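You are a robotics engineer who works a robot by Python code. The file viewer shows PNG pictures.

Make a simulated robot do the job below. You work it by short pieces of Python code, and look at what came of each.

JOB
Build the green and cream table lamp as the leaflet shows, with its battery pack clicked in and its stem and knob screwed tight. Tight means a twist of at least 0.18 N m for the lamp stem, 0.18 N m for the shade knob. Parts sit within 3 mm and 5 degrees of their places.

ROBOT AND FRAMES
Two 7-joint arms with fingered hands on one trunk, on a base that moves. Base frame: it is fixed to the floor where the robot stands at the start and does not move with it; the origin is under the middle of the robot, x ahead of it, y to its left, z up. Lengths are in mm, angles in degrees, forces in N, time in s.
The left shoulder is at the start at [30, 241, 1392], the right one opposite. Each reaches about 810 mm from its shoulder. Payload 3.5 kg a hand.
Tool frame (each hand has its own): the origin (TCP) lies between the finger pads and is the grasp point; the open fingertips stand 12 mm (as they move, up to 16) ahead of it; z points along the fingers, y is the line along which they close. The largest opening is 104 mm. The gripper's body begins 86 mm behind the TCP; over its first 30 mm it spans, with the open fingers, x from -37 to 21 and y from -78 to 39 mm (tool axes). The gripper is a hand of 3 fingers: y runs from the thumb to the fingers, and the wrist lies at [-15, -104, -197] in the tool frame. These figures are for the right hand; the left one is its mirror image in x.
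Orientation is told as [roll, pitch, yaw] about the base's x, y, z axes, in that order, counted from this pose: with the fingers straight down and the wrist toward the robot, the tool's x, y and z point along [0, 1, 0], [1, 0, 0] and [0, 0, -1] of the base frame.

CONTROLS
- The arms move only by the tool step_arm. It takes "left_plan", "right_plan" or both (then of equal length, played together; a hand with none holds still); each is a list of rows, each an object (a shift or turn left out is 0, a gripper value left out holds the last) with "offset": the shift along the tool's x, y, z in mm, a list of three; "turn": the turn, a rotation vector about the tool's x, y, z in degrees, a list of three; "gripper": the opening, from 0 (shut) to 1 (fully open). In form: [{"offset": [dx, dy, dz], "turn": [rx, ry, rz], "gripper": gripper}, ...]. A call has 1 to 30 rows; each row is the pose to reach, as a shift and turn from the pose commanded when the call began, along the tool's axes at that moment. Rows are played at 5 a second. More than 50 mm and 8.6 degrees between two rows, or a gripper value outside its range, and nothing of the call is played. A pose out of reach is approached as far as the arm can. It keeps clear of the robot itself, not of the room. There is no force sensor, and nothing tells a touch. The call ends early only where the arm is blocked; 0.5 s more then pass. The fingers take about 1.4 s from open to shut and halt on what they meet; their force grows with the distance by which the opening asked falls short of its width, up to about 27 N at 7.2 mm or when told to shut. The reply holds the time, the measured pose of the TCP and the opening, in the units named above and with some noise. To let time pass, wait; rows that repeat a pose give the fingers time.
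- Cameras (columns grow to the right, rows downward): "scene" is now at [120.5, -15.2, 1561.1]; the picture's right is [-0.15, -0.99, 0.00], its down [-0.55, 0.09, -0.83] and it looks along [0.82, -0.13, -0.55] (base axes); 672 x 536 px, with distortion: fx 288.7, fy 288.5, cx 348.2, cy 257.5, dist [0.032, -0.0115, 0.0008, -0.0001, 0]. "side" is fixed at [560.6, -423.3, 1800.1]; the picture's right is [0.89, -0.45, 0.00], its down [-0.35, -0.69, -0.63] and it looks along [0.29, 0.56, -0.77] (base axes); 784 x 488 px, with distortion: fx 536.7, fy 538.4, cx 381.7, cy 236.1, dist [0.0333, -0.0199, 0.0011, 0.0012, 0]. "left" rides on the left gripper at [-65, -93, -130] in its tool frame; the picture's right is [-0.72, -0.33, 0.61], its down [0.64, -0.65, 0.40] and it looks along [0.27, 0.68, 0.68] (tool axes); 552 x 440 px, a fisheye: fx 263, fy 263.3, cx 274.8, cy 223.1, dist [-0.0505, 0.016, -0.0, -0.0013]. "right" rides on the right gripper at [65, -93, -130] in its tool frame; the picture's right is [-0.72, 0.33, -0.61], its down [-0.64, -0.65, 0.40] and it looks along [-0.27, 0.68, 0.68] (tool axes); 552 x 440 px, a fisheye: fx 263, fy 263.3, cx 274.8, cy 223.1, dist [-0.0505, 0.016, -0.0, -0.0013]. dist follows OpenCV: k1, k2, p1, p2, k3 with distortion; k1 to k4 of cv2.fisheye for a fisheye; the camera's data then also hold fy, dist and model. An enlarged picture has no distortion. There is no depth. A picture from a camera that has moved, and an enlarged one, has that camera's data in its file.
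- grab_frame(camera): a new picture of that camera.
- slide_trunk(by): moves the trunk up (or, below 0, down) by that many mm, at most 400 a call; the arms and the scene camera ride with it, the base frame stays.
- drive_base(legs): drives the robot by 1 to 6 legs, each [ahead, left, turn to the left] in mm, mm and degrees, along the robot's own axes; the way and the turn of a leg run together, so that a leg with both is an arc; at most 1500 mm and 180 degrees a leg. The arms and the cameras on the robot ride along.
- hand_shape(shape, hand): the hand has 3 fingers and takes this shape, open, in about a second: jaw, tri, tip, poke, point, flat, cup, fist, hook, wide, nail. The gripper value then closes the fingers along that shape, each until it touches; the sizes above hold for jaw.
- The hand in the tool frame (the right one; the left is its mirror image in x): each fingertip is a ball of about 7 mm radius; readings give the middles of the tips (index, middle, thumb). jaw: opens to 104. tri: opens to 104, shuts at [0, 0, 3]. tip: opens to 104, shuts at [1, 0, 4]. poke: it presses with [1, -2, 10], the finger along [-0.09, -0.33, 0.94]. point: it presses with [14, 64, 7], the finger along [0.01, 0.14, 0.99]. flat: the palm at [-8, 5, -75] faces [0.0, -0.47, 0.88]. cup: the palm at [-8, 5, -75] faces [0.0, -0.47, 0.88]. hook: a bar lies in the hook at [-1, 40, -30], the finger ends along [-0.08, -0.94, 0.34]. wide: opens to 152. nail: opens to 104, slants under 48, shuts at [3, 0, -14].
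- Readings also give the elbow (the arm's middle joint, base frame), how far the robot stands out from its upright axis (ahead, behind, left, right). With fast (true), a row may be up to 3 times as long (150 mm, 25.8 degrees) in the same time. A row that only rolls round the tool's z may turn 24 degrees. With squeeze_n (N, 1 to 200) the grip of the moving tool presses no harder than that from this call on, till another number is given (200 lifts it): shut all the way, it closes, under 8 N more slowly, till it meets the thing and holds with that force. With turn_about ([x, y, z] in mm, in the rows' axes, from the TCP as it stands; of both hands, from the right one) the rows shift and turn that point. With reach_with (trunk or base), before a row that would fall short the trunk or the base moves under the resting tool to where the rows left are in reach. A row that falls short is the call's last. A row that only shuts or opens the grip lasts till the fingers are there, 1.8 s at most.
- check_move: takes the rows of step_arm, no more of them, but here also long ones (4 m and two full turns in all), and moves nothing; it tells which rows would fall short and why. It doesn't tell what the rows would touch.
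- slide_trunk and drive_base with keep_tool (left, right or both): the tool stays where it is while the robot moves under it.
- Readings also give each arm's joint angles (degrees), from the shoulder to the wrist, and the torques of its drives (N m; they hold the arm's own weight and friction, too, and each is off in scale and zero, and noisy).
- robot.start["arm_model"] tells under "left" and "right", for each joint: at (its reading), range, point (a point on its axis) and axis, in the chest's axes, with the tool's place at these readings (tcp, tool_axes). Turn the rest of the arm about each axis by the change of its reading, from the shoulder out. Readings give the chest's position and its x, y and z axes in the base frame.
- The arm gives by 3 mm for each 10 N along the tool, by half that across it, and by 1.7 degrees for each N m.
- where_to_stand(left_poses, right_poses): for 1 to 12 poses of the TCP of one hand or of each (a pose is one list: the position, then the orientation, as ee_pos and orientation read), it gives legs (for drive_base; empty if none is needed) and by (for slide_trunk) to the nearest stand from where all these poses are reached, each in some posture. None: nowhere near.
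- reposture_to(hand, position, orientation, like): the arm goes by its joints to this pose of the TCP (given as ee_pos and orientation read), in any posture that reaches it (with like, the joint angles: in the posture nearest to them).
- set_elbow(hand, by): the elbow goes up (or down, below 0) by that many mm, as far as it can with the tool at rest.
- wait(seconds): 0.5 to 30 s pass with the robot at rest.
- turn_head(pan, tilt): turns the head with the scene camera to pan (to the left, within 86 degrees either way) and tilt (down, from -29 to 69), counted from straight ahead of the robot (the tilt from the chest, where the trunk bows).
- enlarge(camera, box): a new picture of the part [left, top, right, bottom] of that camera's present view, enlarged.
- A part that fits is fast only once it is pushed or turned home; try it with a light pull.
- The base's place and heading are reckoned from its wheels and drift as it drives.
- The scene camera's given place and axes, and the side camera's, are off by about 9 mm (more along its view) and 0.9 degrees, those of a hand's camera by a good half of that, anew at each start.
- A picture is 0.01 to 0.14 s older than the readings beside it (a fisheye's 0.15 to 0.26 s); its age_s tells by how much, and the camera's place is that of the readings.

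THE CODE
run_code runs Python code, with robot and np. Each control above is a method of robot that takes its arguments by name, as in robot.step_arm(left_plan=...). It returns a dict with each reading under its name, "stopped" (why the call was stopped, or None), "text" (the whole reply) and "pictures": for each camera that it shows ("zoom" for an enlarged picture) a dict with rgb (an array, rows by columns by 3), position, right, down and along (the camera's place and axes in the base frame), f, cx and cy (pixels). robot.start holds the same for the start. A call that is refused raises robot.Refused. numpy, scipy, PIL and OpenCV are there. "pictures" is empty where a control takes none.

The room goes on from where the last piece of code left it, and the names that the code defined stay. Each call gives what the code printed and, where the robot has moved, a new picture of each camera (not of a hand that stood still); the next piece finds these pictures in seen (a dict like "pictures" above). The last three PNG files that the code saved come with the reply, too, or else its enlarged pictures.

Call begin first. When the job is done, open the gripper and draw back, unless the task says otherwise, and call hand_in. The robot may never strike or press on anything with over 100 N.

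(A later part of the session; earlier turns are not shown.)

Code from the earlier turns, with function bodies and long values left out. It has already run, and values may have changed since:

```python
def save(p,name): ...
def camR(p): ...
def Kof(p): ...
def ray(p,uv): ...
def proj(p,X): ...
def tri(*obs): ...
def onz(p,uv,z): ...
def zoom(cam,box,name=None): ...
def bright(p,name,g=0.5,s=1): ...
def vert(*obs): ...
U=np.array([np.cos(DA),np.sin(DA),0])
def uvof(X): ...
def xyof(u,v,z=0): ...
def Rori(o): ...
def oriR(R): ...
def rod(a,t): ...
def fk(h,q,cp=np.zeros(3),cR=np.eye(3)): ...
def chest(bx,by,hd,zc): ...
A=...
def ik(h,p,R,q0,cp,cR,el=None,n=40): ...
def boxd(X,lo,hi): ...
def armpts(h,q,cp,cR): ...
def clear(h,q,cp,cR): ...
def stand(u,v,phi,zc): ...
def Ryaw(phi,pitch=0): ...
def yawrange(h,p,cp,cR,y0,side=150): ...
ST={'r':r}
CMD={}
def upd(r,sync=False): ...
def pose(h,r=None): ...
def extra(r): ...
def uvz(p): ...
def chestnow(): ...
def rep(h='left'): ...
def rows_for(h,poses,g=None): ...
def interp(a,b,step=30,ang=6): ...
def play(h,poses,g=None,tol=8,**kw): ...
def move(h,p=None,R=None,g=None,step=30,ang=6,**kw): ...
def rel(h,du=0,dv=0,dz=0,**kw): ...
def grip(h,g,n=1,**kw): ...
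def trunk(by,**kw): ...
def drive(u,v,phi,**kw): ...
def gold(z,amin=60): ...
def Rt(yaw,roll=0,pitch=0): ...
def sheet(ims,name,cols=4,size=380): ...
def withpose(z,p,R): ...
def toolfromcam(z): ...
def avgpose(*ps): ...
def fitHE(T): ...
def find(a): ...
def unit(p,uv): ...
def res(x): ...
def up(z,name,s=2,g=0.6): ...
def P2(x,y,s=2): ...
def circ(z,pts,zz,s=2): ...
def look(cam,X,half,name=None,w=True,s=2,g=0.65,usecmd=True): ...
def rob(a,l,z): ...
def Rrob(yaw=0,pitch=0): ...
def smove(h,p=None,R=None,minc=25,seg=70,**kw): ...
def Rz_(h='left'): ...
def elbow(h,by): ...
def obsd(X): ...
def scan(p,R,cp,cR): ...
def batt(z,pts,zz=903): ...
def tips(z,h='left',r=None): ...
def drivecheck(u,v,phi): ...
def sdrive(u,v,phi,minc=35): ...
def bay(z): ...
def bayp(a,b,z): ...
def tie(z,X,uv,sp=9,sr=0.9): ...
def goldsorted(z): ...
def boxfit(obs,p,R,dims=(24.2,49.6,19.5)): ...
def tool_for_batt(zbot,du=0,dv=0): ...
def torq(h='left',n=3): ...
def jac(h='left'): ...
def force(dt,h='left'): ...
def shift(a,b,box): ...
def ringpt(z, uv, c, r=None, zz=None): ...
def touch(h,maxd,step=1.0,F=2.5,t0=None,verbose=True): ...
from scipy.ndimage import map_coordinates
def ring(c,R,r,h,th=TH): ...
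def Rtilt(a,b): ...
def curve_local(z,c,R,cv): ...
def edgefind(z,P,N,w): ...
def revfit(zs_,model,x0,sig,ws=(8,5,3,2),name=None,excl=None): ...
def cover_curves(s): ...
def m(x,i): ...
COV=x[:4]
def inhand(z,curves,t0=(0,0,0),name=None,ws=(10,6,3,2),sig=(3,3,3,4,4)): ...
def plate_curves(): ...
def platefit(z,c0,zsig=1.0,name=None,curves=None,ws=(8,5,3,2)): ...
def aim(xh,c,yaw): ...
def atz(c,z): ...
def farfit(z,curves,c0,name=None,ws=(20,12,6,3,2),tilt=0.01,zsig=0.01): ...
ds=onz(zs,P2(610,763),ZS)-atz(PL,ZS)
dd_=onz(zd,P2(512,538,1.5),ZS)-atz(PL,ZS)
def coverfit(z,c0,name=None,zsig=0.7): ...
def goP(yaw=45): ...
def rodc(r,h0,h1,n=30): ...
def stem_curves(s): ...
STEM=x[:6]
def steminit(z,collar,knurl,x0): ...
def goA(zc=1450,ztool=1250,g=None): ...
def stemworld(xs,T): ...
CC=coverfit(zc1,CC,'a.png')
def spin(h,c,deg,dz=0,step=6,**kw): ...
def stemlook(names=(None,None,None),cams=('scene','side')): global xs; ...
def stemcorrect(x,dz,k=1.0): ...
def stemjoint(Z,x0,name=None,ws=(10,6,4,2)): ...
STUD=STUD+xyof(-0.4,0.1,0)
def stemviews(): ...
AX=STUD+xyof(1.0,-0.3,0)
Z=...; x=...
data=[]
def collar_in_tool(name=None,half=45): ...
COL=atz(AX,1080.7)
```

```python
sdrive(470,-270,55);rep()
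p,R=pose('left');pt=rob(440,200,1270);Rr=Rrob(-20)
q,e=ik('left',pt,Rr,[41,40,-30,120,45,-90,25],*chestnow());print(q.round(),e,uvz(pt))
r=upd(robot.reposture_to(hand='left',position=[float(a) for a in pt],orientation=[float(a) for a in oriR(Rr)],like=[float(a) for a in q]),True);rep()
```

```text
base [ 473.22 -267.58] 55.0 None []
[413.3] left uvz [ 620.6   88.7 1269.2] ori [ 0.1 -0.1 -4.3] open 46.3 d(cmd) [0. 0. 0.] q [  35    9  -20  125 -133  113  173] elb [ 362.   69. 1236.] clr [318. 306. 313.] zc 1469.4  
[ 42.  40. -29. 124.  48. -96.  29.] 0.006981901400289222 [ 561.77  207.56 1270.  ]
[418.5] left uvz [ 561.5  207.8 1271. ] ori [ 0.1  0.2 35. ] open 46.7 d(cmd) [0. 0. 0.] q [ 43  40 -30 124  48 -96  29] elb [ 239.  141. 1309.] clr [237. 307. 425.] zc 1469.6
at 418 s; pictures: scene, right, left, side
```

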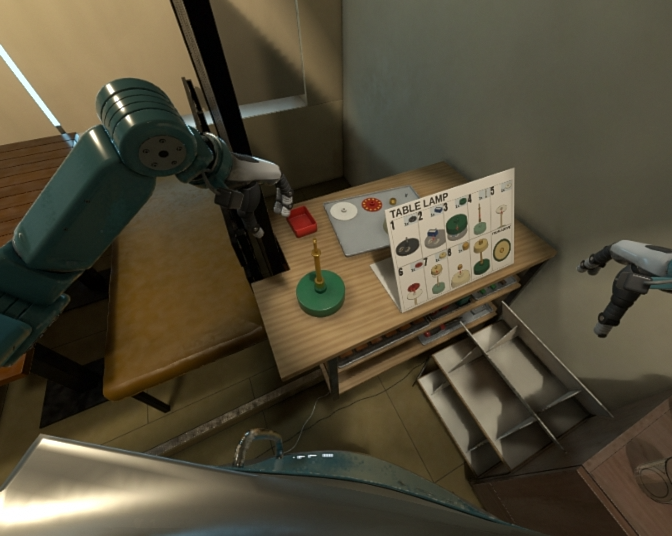

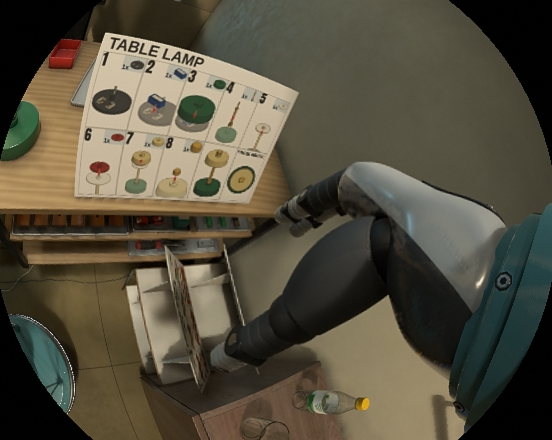

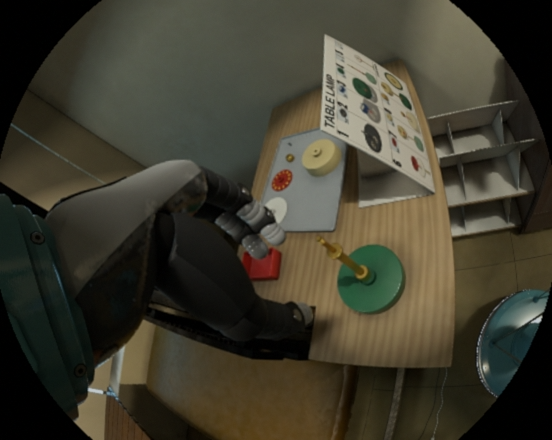

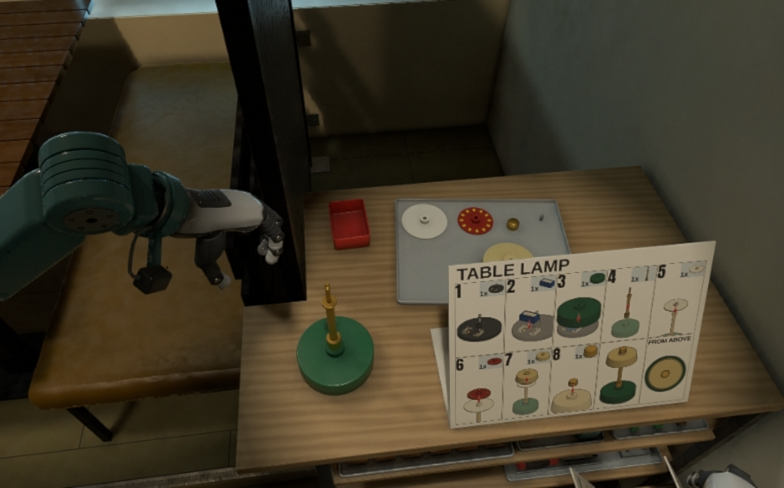

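```python
sdrive(500,-155,60)
smove('left',xyof(640,270,1230),Rt(20));trunk(-30)
smove('left',atz(AX,1165),Rt(0),step=15)
zc1=look('left',atz(CC,935),80);CCn=coverfit(zc1,CC);dlt=atz(CCn-CC,0);CC=CC+dlt;STUD=STUD+dlt;AX=AX+dlt;COL=atz(AX,1079.5)
move('left',atz(AX,1125),step=10);t,w=collar_in_tool();print(t,uvz(w))
move('left',atz(AX,1082),step=8)
data=[];y_prev=0
for yw in [-25,15,55,90]:
    spin('left',AX,yw-y_prev,step=7)
    y_prev=yw;t,w=collar_in_tool('a.png');data.append((CMD['left'],t));print(yw,t,uvz(w));rep()
A=np.vstack([np.c_[np.eye(2),R[:2,:2]] for (p,R),t in data]);b=np.concatenate([(p+R@t)[:2] for (p,R),t in data]);sol=np.linalg.lstsq(A,b,rcond=None)[0]
print('axis (cmd)',uvof(sol[:2]),'bias',sol[2:],'res',(A@sol-b).round(2),'AX',uvof(AX))
```

```text
base [ 492.48 -157.58] 60.0 None []
trunk [413.2, -321.4, 1439.8] None []
cover [652.49 262.15 936.47] [-0.34  0.23]
[ 1.46  0.86 47.08] [ 654.85  264.59 1077.24]
-25 [-0.29 -0.82  1.49] [ 652.55  263.66 1079.59]
[431.2] left uvz [ 652.9  264.3 1081.1] ori [  0.4  -0.1 -24.9] open 46.7 d(cmd) [-0.3  1.5 -0.9] q [ 44  26 -50  89  72 -72 -44] elb [ 305.  221. 1246.] clr [110. 143. 236.] zc 1439.7  
15 [ 0.35 -0.58  1.71] [ 653.24  263.61 1079.97]
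[433.2] left uvz [ 653.5  264.2 1081.2] ori [ 0.   0.  14.9] open 46.7 d(cmd) [ 0.2  1.4 -0.8] q [ 34  27 -47 106  39 -70   7] elb [ 283.  189. 1215.] clr [180. 143. 236.] zc 1439.7  
55 [0.77 0.86 2.27] [ 653.63  264.2  1079.12]
[435.2] left uvz [ 653.   263.3 1081.2] ori [ 0.  -0.1 54.9] open 46.7 d(cmd) [-0.3  0.4 -0.8] q [ 27  16 -46 110   5 -89  44] elb [ 322.  149. 1184.] clr [196. 139. 236.] zc 1439.7  
90 [-1.    0.83  2.28] [ 654.12  264.1  1079.06]
[437.1] left uvz [ 653.1  263.8 1081.7] ori [ 0.1  0.  90.2] open 46.7 d(cmd) [-0.2  0.9 -0.3] q [  27    3  -46  102  -16 -107   68] elb [ 384.  119. 1175.] clr [201. 132. 238.] zc 1439.8  
axis (cmd) [652.77 264.09] bias [-1.   -0.13] res [-0.05  0.33  0.28 -0.06  0.14 -0.7  -0.37  0.43] AX [653.27 262.86]
at 437 s; pictures: scene, right, left, side, a.png
```

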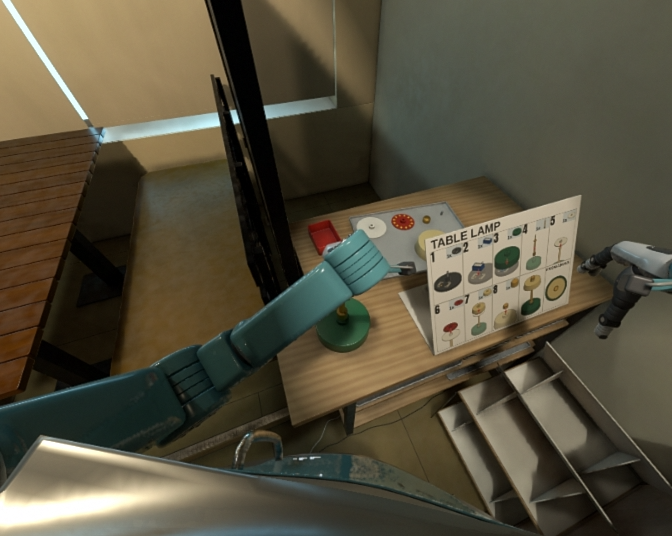

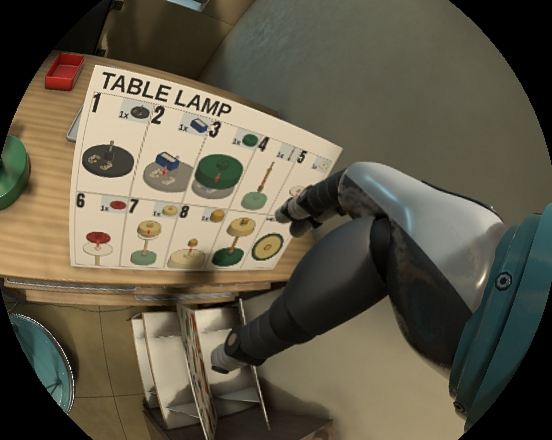

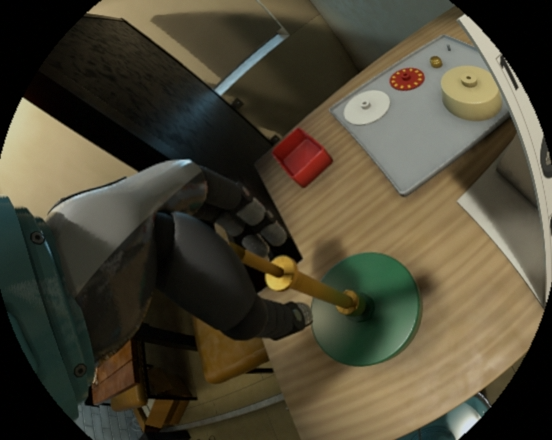

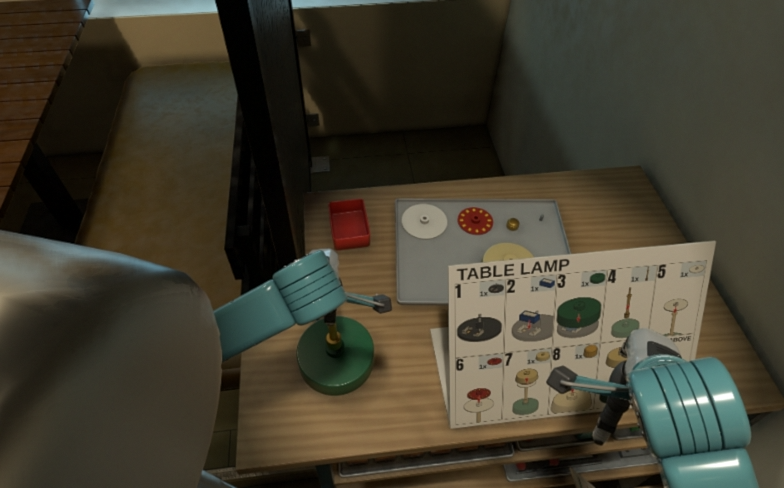

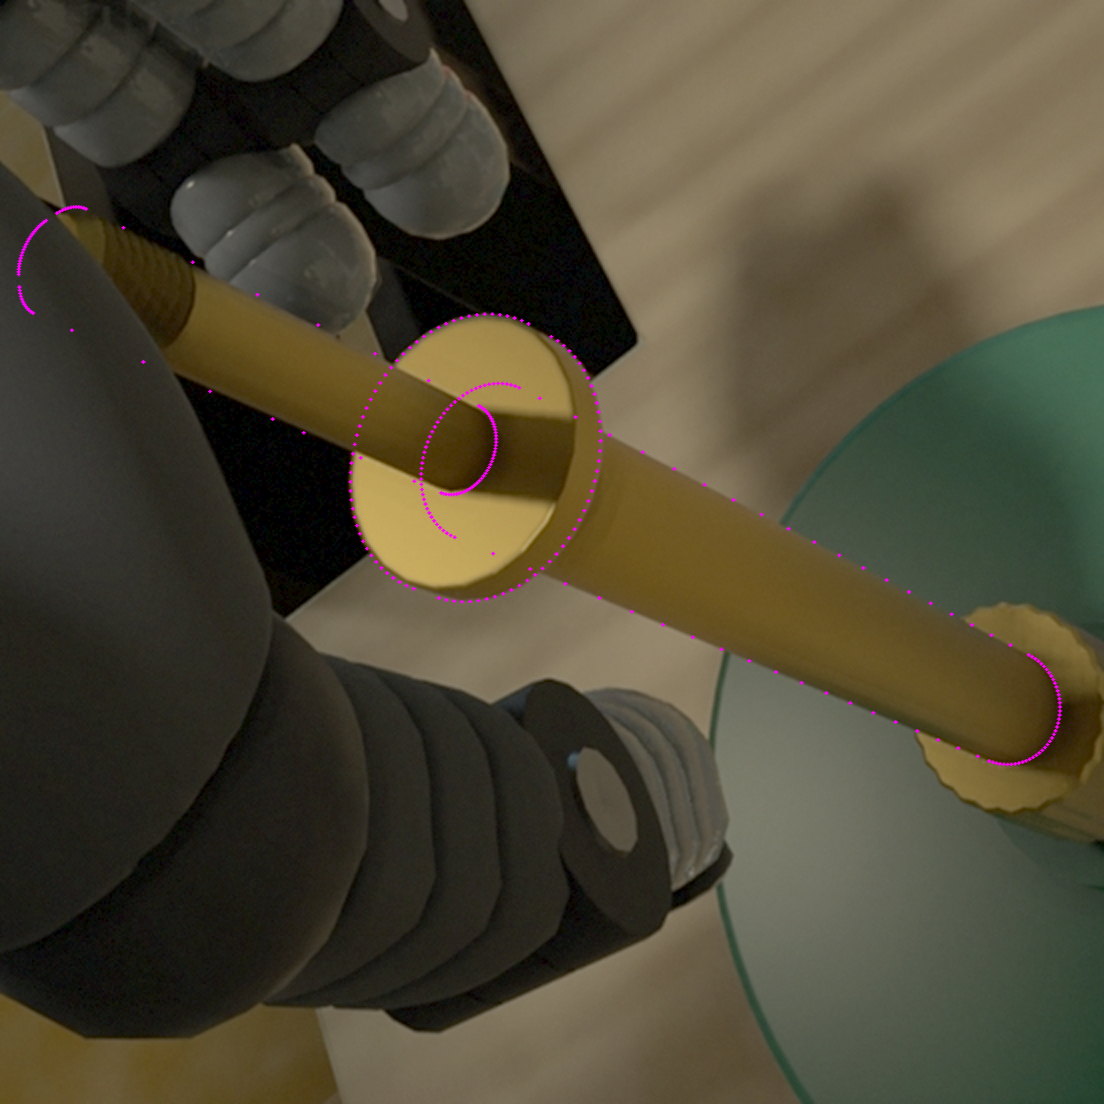

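```python
AX=atz(np.r_[sol[:2],0],0);BIAS=np.array([-1.0,-0.1,0])
def wrench(dt,h='left'):
    J=jac(h);w=1/np.array([0.25,0.25,0.2,0.15,0.04,0.04,0.012])
    A=np.vstack([(J*w).T,np.c_[np.zeros((2,3)),np.eye(3)[:2]/0.08]]);b=np.r_[-np.array(dt)*w,0,0]
    f=np.linalg.lstsq(A,b,rcond=None)[0];return np.r_[uvz(f[:3]).round(1),f[5].round(3)]
def stroke(n,d,dz,base=None,stop=None,step=5):
    out=[]
    for k in range(n):
        spin('left',AX,d,dz=dz,step=step);t=torq(n=2);out.append((t,np.array(ST['r']['left_joint angles'])))
        if base is not None:
            w=wrench(t-base[k][0]);print('  yaw',round(oriR(CMD['left'][1])[2]+21),'F,Mz',w,'dt7',round((t-base[k][0])[6],3),'open',ST['r']['left_opening'],'dq',abs(out[-1][1]-base[k][1]).max().round(1))
            if stop and abs(w[3])>stop: break
    return out
move('left',atz(AX,1081.5),Rt(90));grip('left',0.42,1)
base1=stroke(4,-30,0);spin('left',AX,120,step=8);rep()
base2=stroke(4,-30,0,base1);spin('left',AX,120,step=8);rep()
grip('left',0.0,2,squeeze_n=10);print(ST['r']['left_opening'],ST['r']['left_fingertips']);print(collar_in_tool('a.png')[0])
o=stroke(4,-30,-0.25,base2,0.15);print(collar_in_tool('b.png'))
```

```text
[452.2] left uvz [ 652.   262.7 1081. ] ori [-0.4 -0.4 90.1] open 44.3 d(cmd) [-0.8 -1.4 -0.5] q [  27    4  -46  102  -15 -107   69] elb [ 378.  119. 1176.] clr [198. 134. 237.] zc 1440.7  ["left joints allow a turn about the tool's z of: [250.0, -20.0]"]
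  yaw 60 F,Mz [ 0.   -0.2  -0.    0.01] dt7 -0.015 open 44.3 dq 0.8
  yaw 30 F,Mz [ 0.1  -0.2   0.    0.02] dt7 -0.005 open 44.3 dq 0.8
  yaw 0 F,Mz [-0.   -0.3  -0.    0.02] dt7 -0.005 open 44.3 dq 1.6
  yaw -30 F,Mz [ 0.2 -0.3 -0.1  0. ] dt7 -0.005 open 44.3 dq 1.4
[465.9] left uvz [ 652.7  264.3 1081.2] ori [ 0.1  0.  90.3] open 44.3 d(cmd) [-0.   0.2 -0.3] q [  28    4  -47  101  -14 -108   70] elb [ 379.  121. 1181.] clr [198. 131. 236.] zc 1439.1  ["left joints allow a turn about the tool's z of: [250.0, -20.0]"]
15.9 [[-9.4, 13.8, 5.2], [9.1, 15.5, 4.1], [0.2, -17.0, 2.7]]
[0.32 0.14 2.63]
  yaw 60 F,Mz [ 2.7 -0.9 -0.3 -0. ] dt7 -0.095 open 17.0 dq 1.3
  yaw 30 F,Mz [ 0.2  -0.6  -0.1   0.02] dt7 -0.035 open 17.1 dq 2.3
  yaw 0 F,Mz [ 2.5  -1.5  -0.5   0.03] dt7 -0.1 open 16.2 dq 1.5
  yaw -30 F,Mz [ 0.3  -0.1  -0.1   0.03] dt7 -0.02 open 16.1 dq 1.5
(array([-0.02, -0.07,  1.68]), array([ 704.45,   12.87, 1078.89]))
at 479 s; pictures: scene, left, side, a.png, b.png
```

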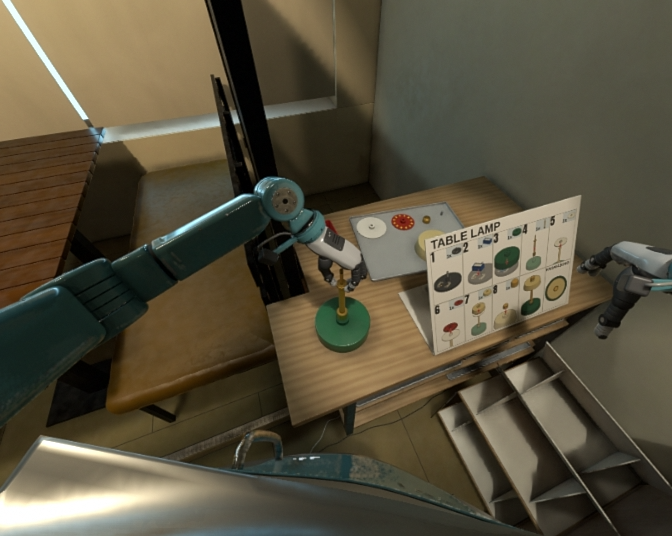

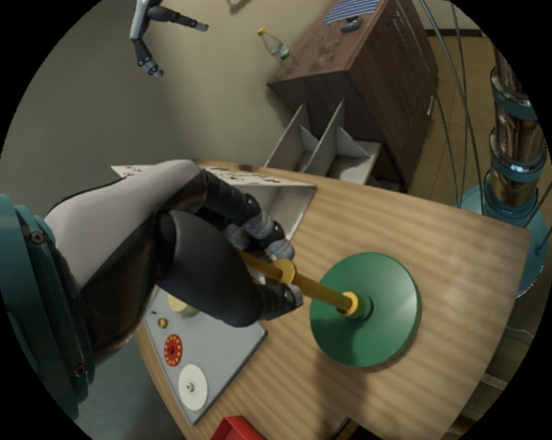

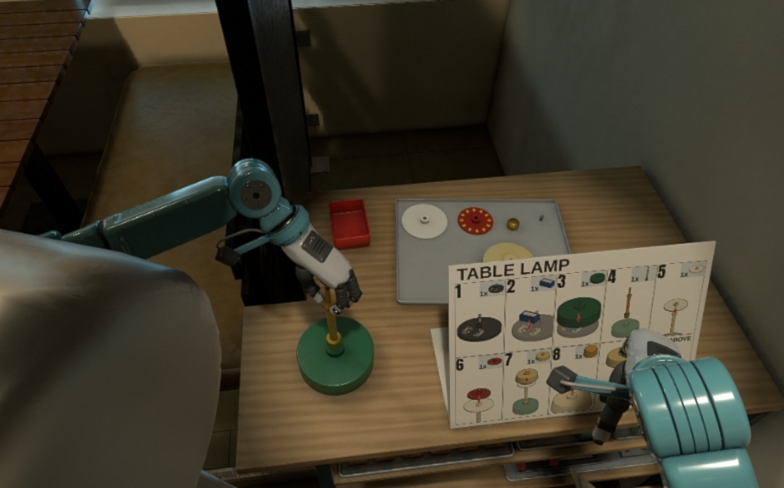

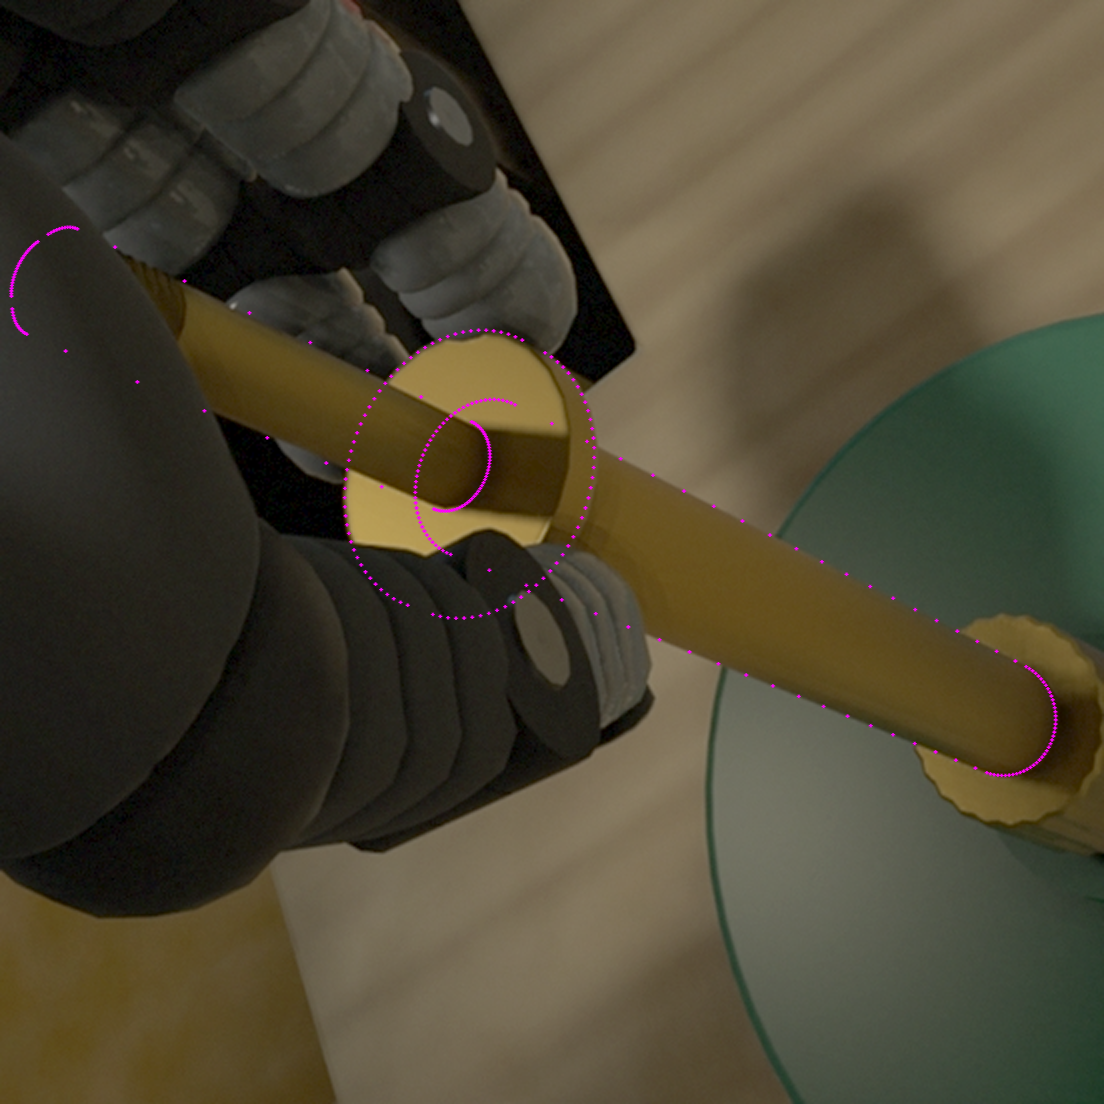

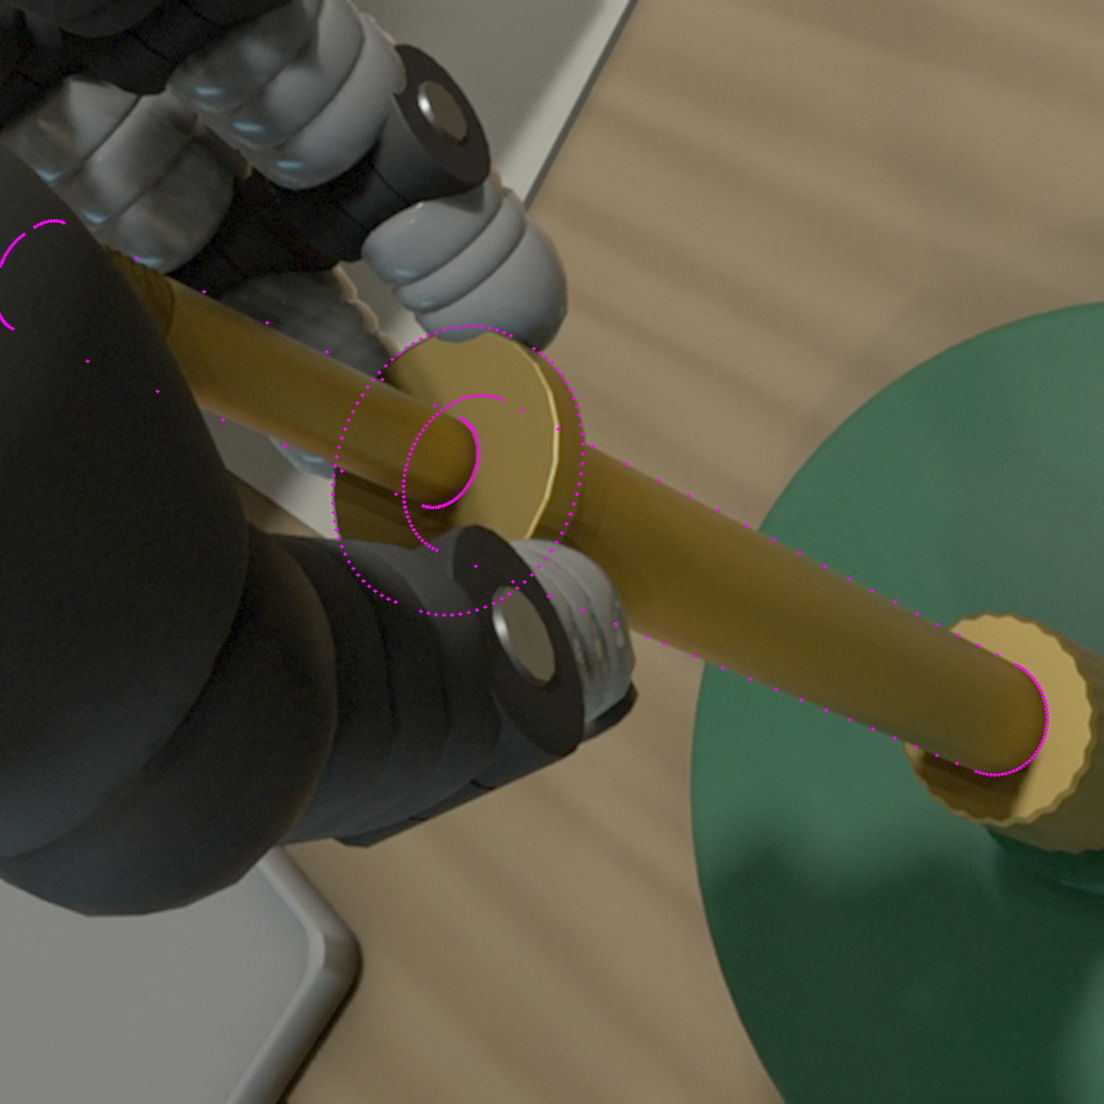

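```python
def stemheight(z0,name=None):
    z=look('side',atz(CC,960),70,w=False);k=farfit(z,[cover_curves(COV)[k] for k in(0,1,3)],CC+dd_,ws=(12,6,3,2))[:3];z=withpose(z,z['position']-(k-CC),camR(z))
    x,sd=revfit([z],lambda x,i:(atz(STUD,x[0]+139.2)+x[1]*U,np.eye(3),stem_curves(STEM)[2:]),[z0,0],[3,0.5],(8,4,2),name)
    print('gap over hub',round(x[0]-CC[2],2),'du',x[1].round(2),'cover in side cam',uvof(k));return x[0]
zf=stemheight(940.5)
tight=False
for n in range(4):
    grip('left',0.42,1);spin('left',AX,90-(oriR(CMD['left'][1])[2]+21),step=8)
    grip('left',0.0,2,squeeze_n=10)
    o=stroke(4,-30,-0.25,base2,0.12);zf=stemheight(zf-0.5,'a.png')
    if len(o)<4 or abs(wrench(o[-1][0]-base2[3][0])[3])>0.12: tight=True;break
rep();print(collar_in_tool('b.png'))
```

```text
gap over hub 4.4 du 0.12 cover in side cam [639.62 266.88]
  yaw 60 F,Mz [ 0.3  -0.2  -0.1   0.02] dt7 -0.005 open 15.2 dq 3.0
  yaw 30 F,Mz [-0.4  -1.   -0.5   0.05] dt7 -0.03 open 15.2 dq 2.7
  yaw 0 F,Mz [ 0.6  -0.6  -0.4   0.02] dt7 -0.04 open 15.3 dq 3.4
  yaw -30 F,Mz [-0.9  -1.5  -0.1   0.01] dt7 -0.06 open 15.1 dq 3.1
gap over hub 4.01 du 0.14 cover in side cam [639.62 266.91]
  yaw 60 F,Mz [-1.4  -3.   -0.3   0.06] dt7 0.035 open 14.6 dq 4.2
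  yaw 30 F,Mz [-0.1  -0.1  -0.5   0.03] dt7 0.015 open 14.5 dq 5.3
  yaw 0 F,Mz [-1.6   1.5  -0.4   0.05] dt7 0.085 open 14.5 dq 4.9
  yaw -30 F,Mz [-0.2  -0.7  -2.2   0.08] dt7 -0.025 open 14.8 dq 4.5
gap over hub 3.6 du 0.13 cover in side cam [639.64 266.91]
  yaw 60 F,Mz [-1.4  -0.2   0.7   0.05] dt7 0.055 open 17.4 dq 5.6
  yaw 30 F,Mz [-0.3   0.9  -0.4   0.06] dt7 0.035 open 18.2 dq 6.3
  yaw 0 F,Mz [0.6  1.6  0.1  0.06] dt7 0.05 open 17.2 dq 6.1
  yaw -30 F,Mz [ 0.9   2.5  -0.5   0.12] dt7 0.06 open 17.3 dq 5.6
gap over hub 3.17 du 0.12 cover in side cam [639.65 266.86]
[531.2] left uvz [ 652.8  264.4 1079.3] ori [  0.3  -0.2 -30.1] open 17.3 d(cmd) [0.  0.3 1.8] q [ 49  28 -58  86  80 -69 -49] elb [ 305.  237. 1266.] clr [100. 143. 234.] zc 1439.4  
(array([-0.92,  0.31,  0.89]), array([ 703.76,   12.13, 1077.57]))
at 532 s; pictures: scene, side, a.png, b.png
```

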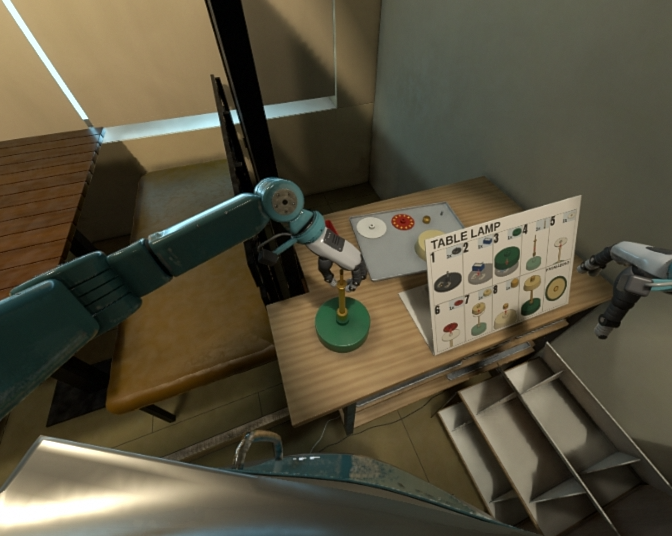

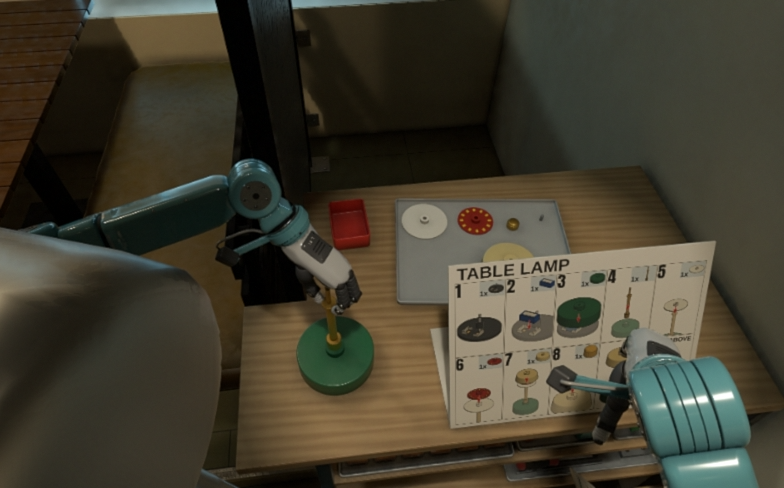

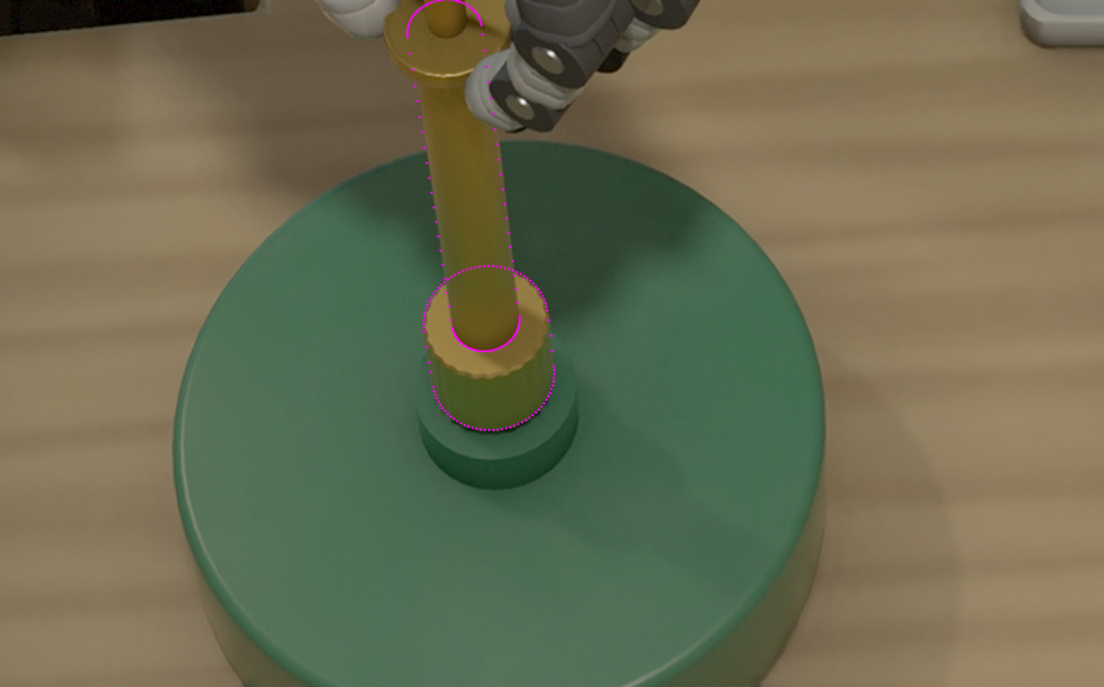

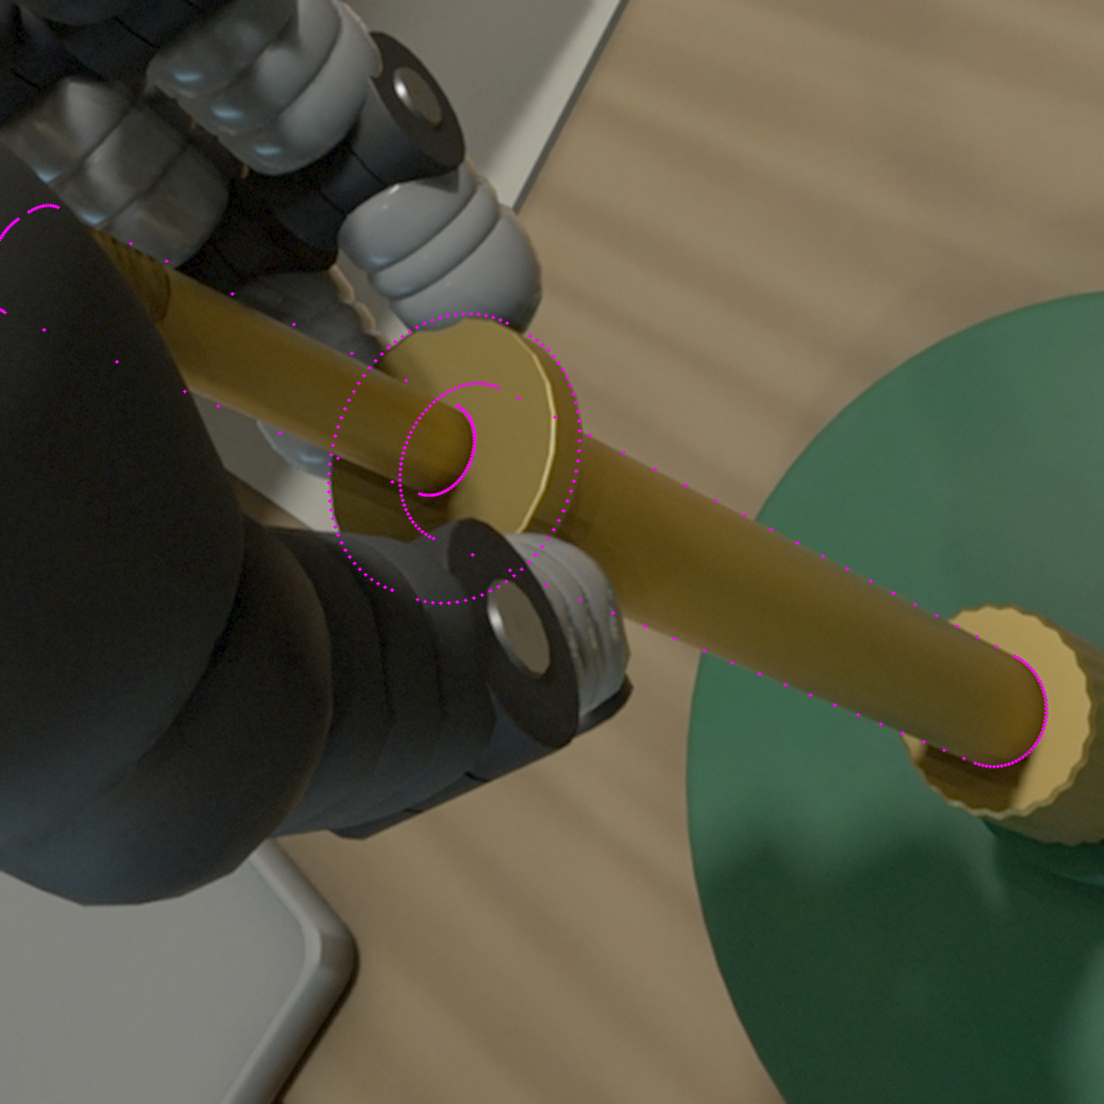

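```python
def yawnow(h='left'): return oriR(CMD[h][1])[2]+21
def release_torque(g=0.42):
    t1=torq(n=3);grip('left',g,1);t2=torq(n=3);return wrench(t1-t2),(t1-t2)
print(release_torque()[0])
def recenter(zt=1.6,k=0.6):
    global AX
    t,w=collar_in_tool();t=t-BIAS;d=CMD['left'][1]@[t[0],t[1],0]*k;AX=AX+atz(d,0)
    move('left',atz(AX,CMD['left'][0][2]-k*(t[2]-zt)));return t
for n in range(9):
    spin('left',AX,90-yawnow(),step=8);COL=atz(AX,zf+137.8);t=recenter()
    grip('left',0.0,2,squeeze_n=10)
    spin('left',AX,-120,dz=-0.4,step=6);w,dt=release_torque();z_=stemheight(zf-0.4,'a.png');print(n,'collar',t,'F,Mz',w,'sank',round(zf-z_,2));d_=zf-z_;zf=z_
    if d_<0.3 or abs(w[3])>0.12: break
rep()
```

```text
[ 0.9   3.   -0.2   0.06]
gap over hub 2.79 du 0.12 cover in side cam [639.67 266.84]
0 collar [-1.12 -0.12  0.81] F,Mz [ 0.6  2.1 -0.2  0. ] sank 0.38
gap over hub 2.42 du 0.16 cover in side cam [639.65 266.84]
1 collar [0.26 0.45 1.75] F,Mz [ 0.6   0.   -0.1   0.02] sank 0.37
gap over hub 1.98 du 0.15 cover in side cam [639.64 266.82]
2 collar [-0.74 -1.02  0.75] F,Mz [ 1.1  0.3 -2.8  0. ] sank 0.45
gap over hub 1.64 du 0.1 cover in side cam [639.65 266.81]
3 collar [0.56 0.6  2.69] F,Mz [ 0.8  -0.7  -2.4  -0.04] sank 0.34
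gap over hub 1.15 du 0.09 cover in side cam [639.66 266.81]
4 collar [ 1.05 -0.67  1.82] F,Mz [-0.3  -0.9   0.4  -0.01] sank 0.49
gap over hub 0.73 du 0.08 cover in side cam [639.65 266.82]
5 collar [-0.33  0.64  0.99] F,Mz [ 0.1  -0.2  -2.7   0.04] sank 0.42
gap over hub 0.32 du 0.1 cover in side cam [639.6 266.8]
6 collar [ 0.11 -0.18  1.6 ] F,Mz [ 2.8  -0.2  -0.6   0.01] sank 0.41
gap over hub 0.3 du 0.15 cover in side cam [639.51 266.13]
7 collar [-0.46 -0.33  0.65] F,Mz [ 2.4   2.   -0.1   0.06] sank 0.01
[658.4] left uvz [ 654.   262.9 1076.1] ori [  0.1  -0.1 -29.7] open 41.6 d(cmd) [ 0.8 -0.8  0.8] q [ 59  32 -74  86  90 -59 -47] elb [ 301.  257. 1301.] clr [103. 144. 230.] zc 1437.8
at 658 s; pictures: scene, left, side, a.png
```

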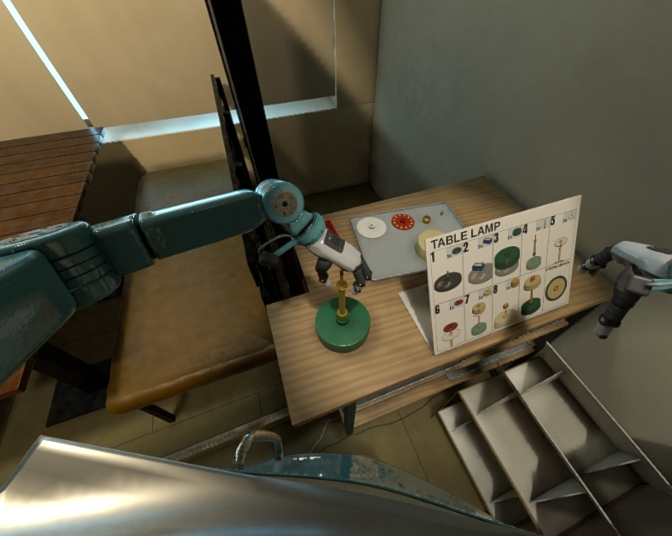

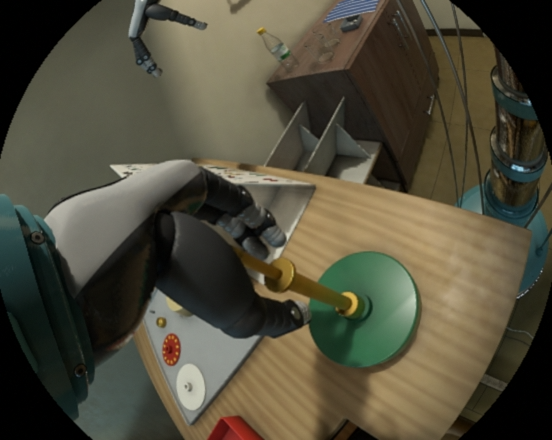

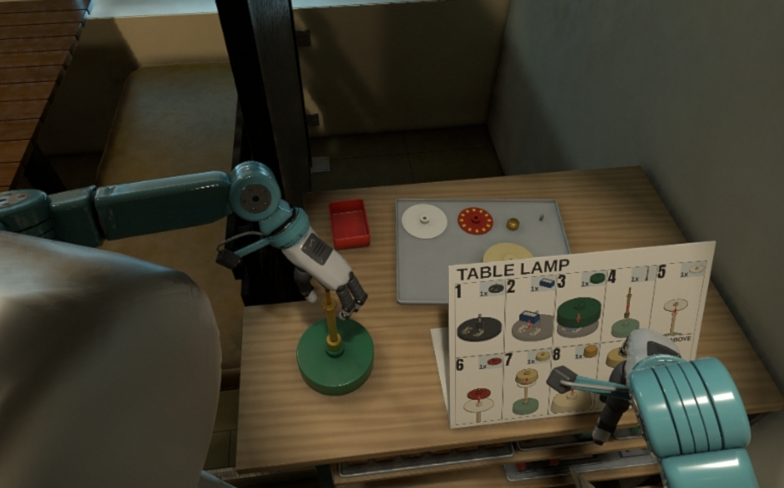

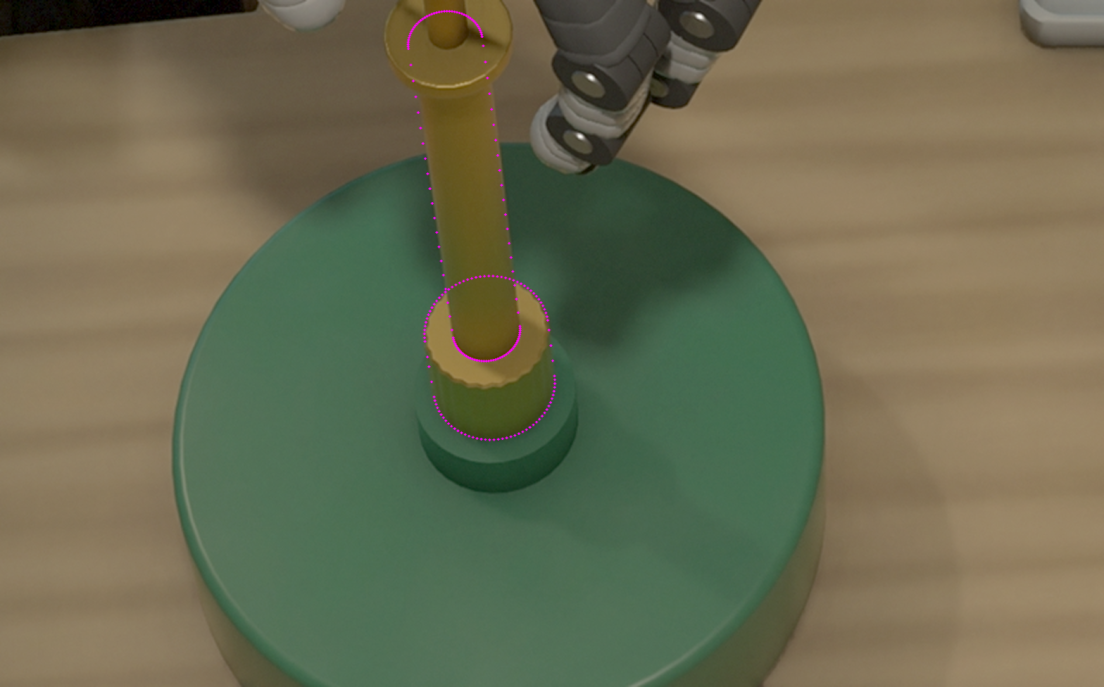

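```python
def knurl(z,h=-115.8,r=12.4,c=None):
    c=atz(STUD,zf+139.2) if c is None else c
    k=farfit(z,[cover_curves(COV)[k] for k in(0,1,3)],CC+(dd_ if z['position'][2]>1750 else ds),ws=(12,6,3,2))[:3];z=withpose(z,z['position']-(k-CC),camR(z))
    az=np.arctan2(*(z['position']-c)[1::-1]);th=az+np.radians(np.arange(-60,60,0.25));g=z['rgb'].astype(float).sum(2)
    prof=np.mean([map_coordinates(g,proj(z,ring(c,np.eye(3),r,h+dh,th)).T[::-1],order=1) for dh in(-0.5,0,0.5)],0)
    from scipy.ndimage import gaussian_filter1d as gf
    prof=(prof-gf(prof,30))*np.hanning(len(th));A={n:(prof*np.exp(1j*n*th)).sum() for n in range(16,41)};return A,k
z=look('side',atz(CC,960),70,w=False);A,k=knurl(z);print({n:round(abs(a)) for n,a in A.items()})
NK=max(A,key=lambda n:abs(A[n]));print(NK)
spin('left',AX,20-yawnow(),step=8);elbow('left',-70);COL=atz(AX,zf+137.8);print(recenter())
tb0=None
spin('left',AX,-6,step=3);tb0=torq(n=3)
grip('left',0.0,2,squeeze_n=15);print('grip only',wrench(torq(n=2)-tb0))
A0,k=knurl(look('side',atz(CC,960),70,w=False))
for i in range(6):
    r=spin('left',AX,-4,step=2);t=np.array(r['left_joint torques']);t2=torq(n=1);A,k=knurl(look('side',atz(CC,960),70,'a.png',w=False))
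    print(wrench(t-tb0),wrench(t2-tb0),'stem turned',np.degrees(np.angle(A[NK]/A0[NK])/NK).round(2),uvof(k),ST['r']['left_fingertips']);A0=A
```

```text
{16: 165, 17: 78, 18: 296, 19: 550, 20: 769, 21: 937, 22: 1094, 23: 1296, 24: 1529, 25: 1707, 26: 1748, 27: 1619, 28: 1351, 29: 1014, 30: 692, 31: 451, 32: 316, 33: 248, 34: 192, 35: 136, 36: 90, 37: 61, 38: 51, 39: 56, 40: 84}
26
[661.5] left uvz [ 652.1  264.7 1077. ] ori [ 0.2  0.  20.3] open 41.6 d(cmd) [-1.1  0.9  1.7] q [ 33  27 -48 107  34 -71  13] elb [ 278.  190. 1214.] clr [185. 146. 230.] zc 1438.0  
[0.12 0.32 1.36]
grip only [ 0.9  -0.4  -2.9   0.04]
[ 0.9   0.4  -5.7   0.06] [-0.   -0.2  -5.    0.06] stem turned 0.0 [639.47 266.09] [[-9.8, 13.3, 6.1], [9.0, 12.6, 2.9], [-1.2, -17.1, 3.0]]
[ 0.8   0.9  -5.4   0.24] [ 0.5   1.6  -5.4   0.16] stem turned -0.26 [639.47 266.09] [[-9.3, 13.6, 4.7], [9.0, 12.6, 2.9], [-1.4, -16.0, 3.2]]
[ 0.5 -0.7 -8.3  0.2] [ 0.   -1.   -7.2   0.23] stem turned -0.33 [639.47 266.09] [[-8.6, 13.8, 5.3], [8.2, 13.2, 3.0], [-1.5, -17.5, 3.2]]
[ 0.2   0.6  -6.3   0.32] [ 1.6   1.4  -7.2   0.25] stem turned -0.37 [639.47 266.1 ] [[-8.6, 13.8, 5.3], [8.2, 13.2, 3.0], [2.6, -16.9, 3.0]]
[ 2.6   2.3  -7.4   0.41] [ 2.1   1.9  -7.4   0.28] stem turned -0.49 [639.77 265.8 ] [[-9.6, 13.3, 4.2], [8.5, 11.7, 3.2], [0.7, -15.5, 3.2]]
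[ 3.7   1.7  -7.2   0.31] [ 4.1   1.3  -6.    0.25] stem turned 0.01 [639.75 265.78] [[-9.5, 13.4, 3.4], [7.4, 12.7, 3.8], [-0.8, -17.4, 2.8]]
at 676 s; pictures: scene, left, side, a.png
```

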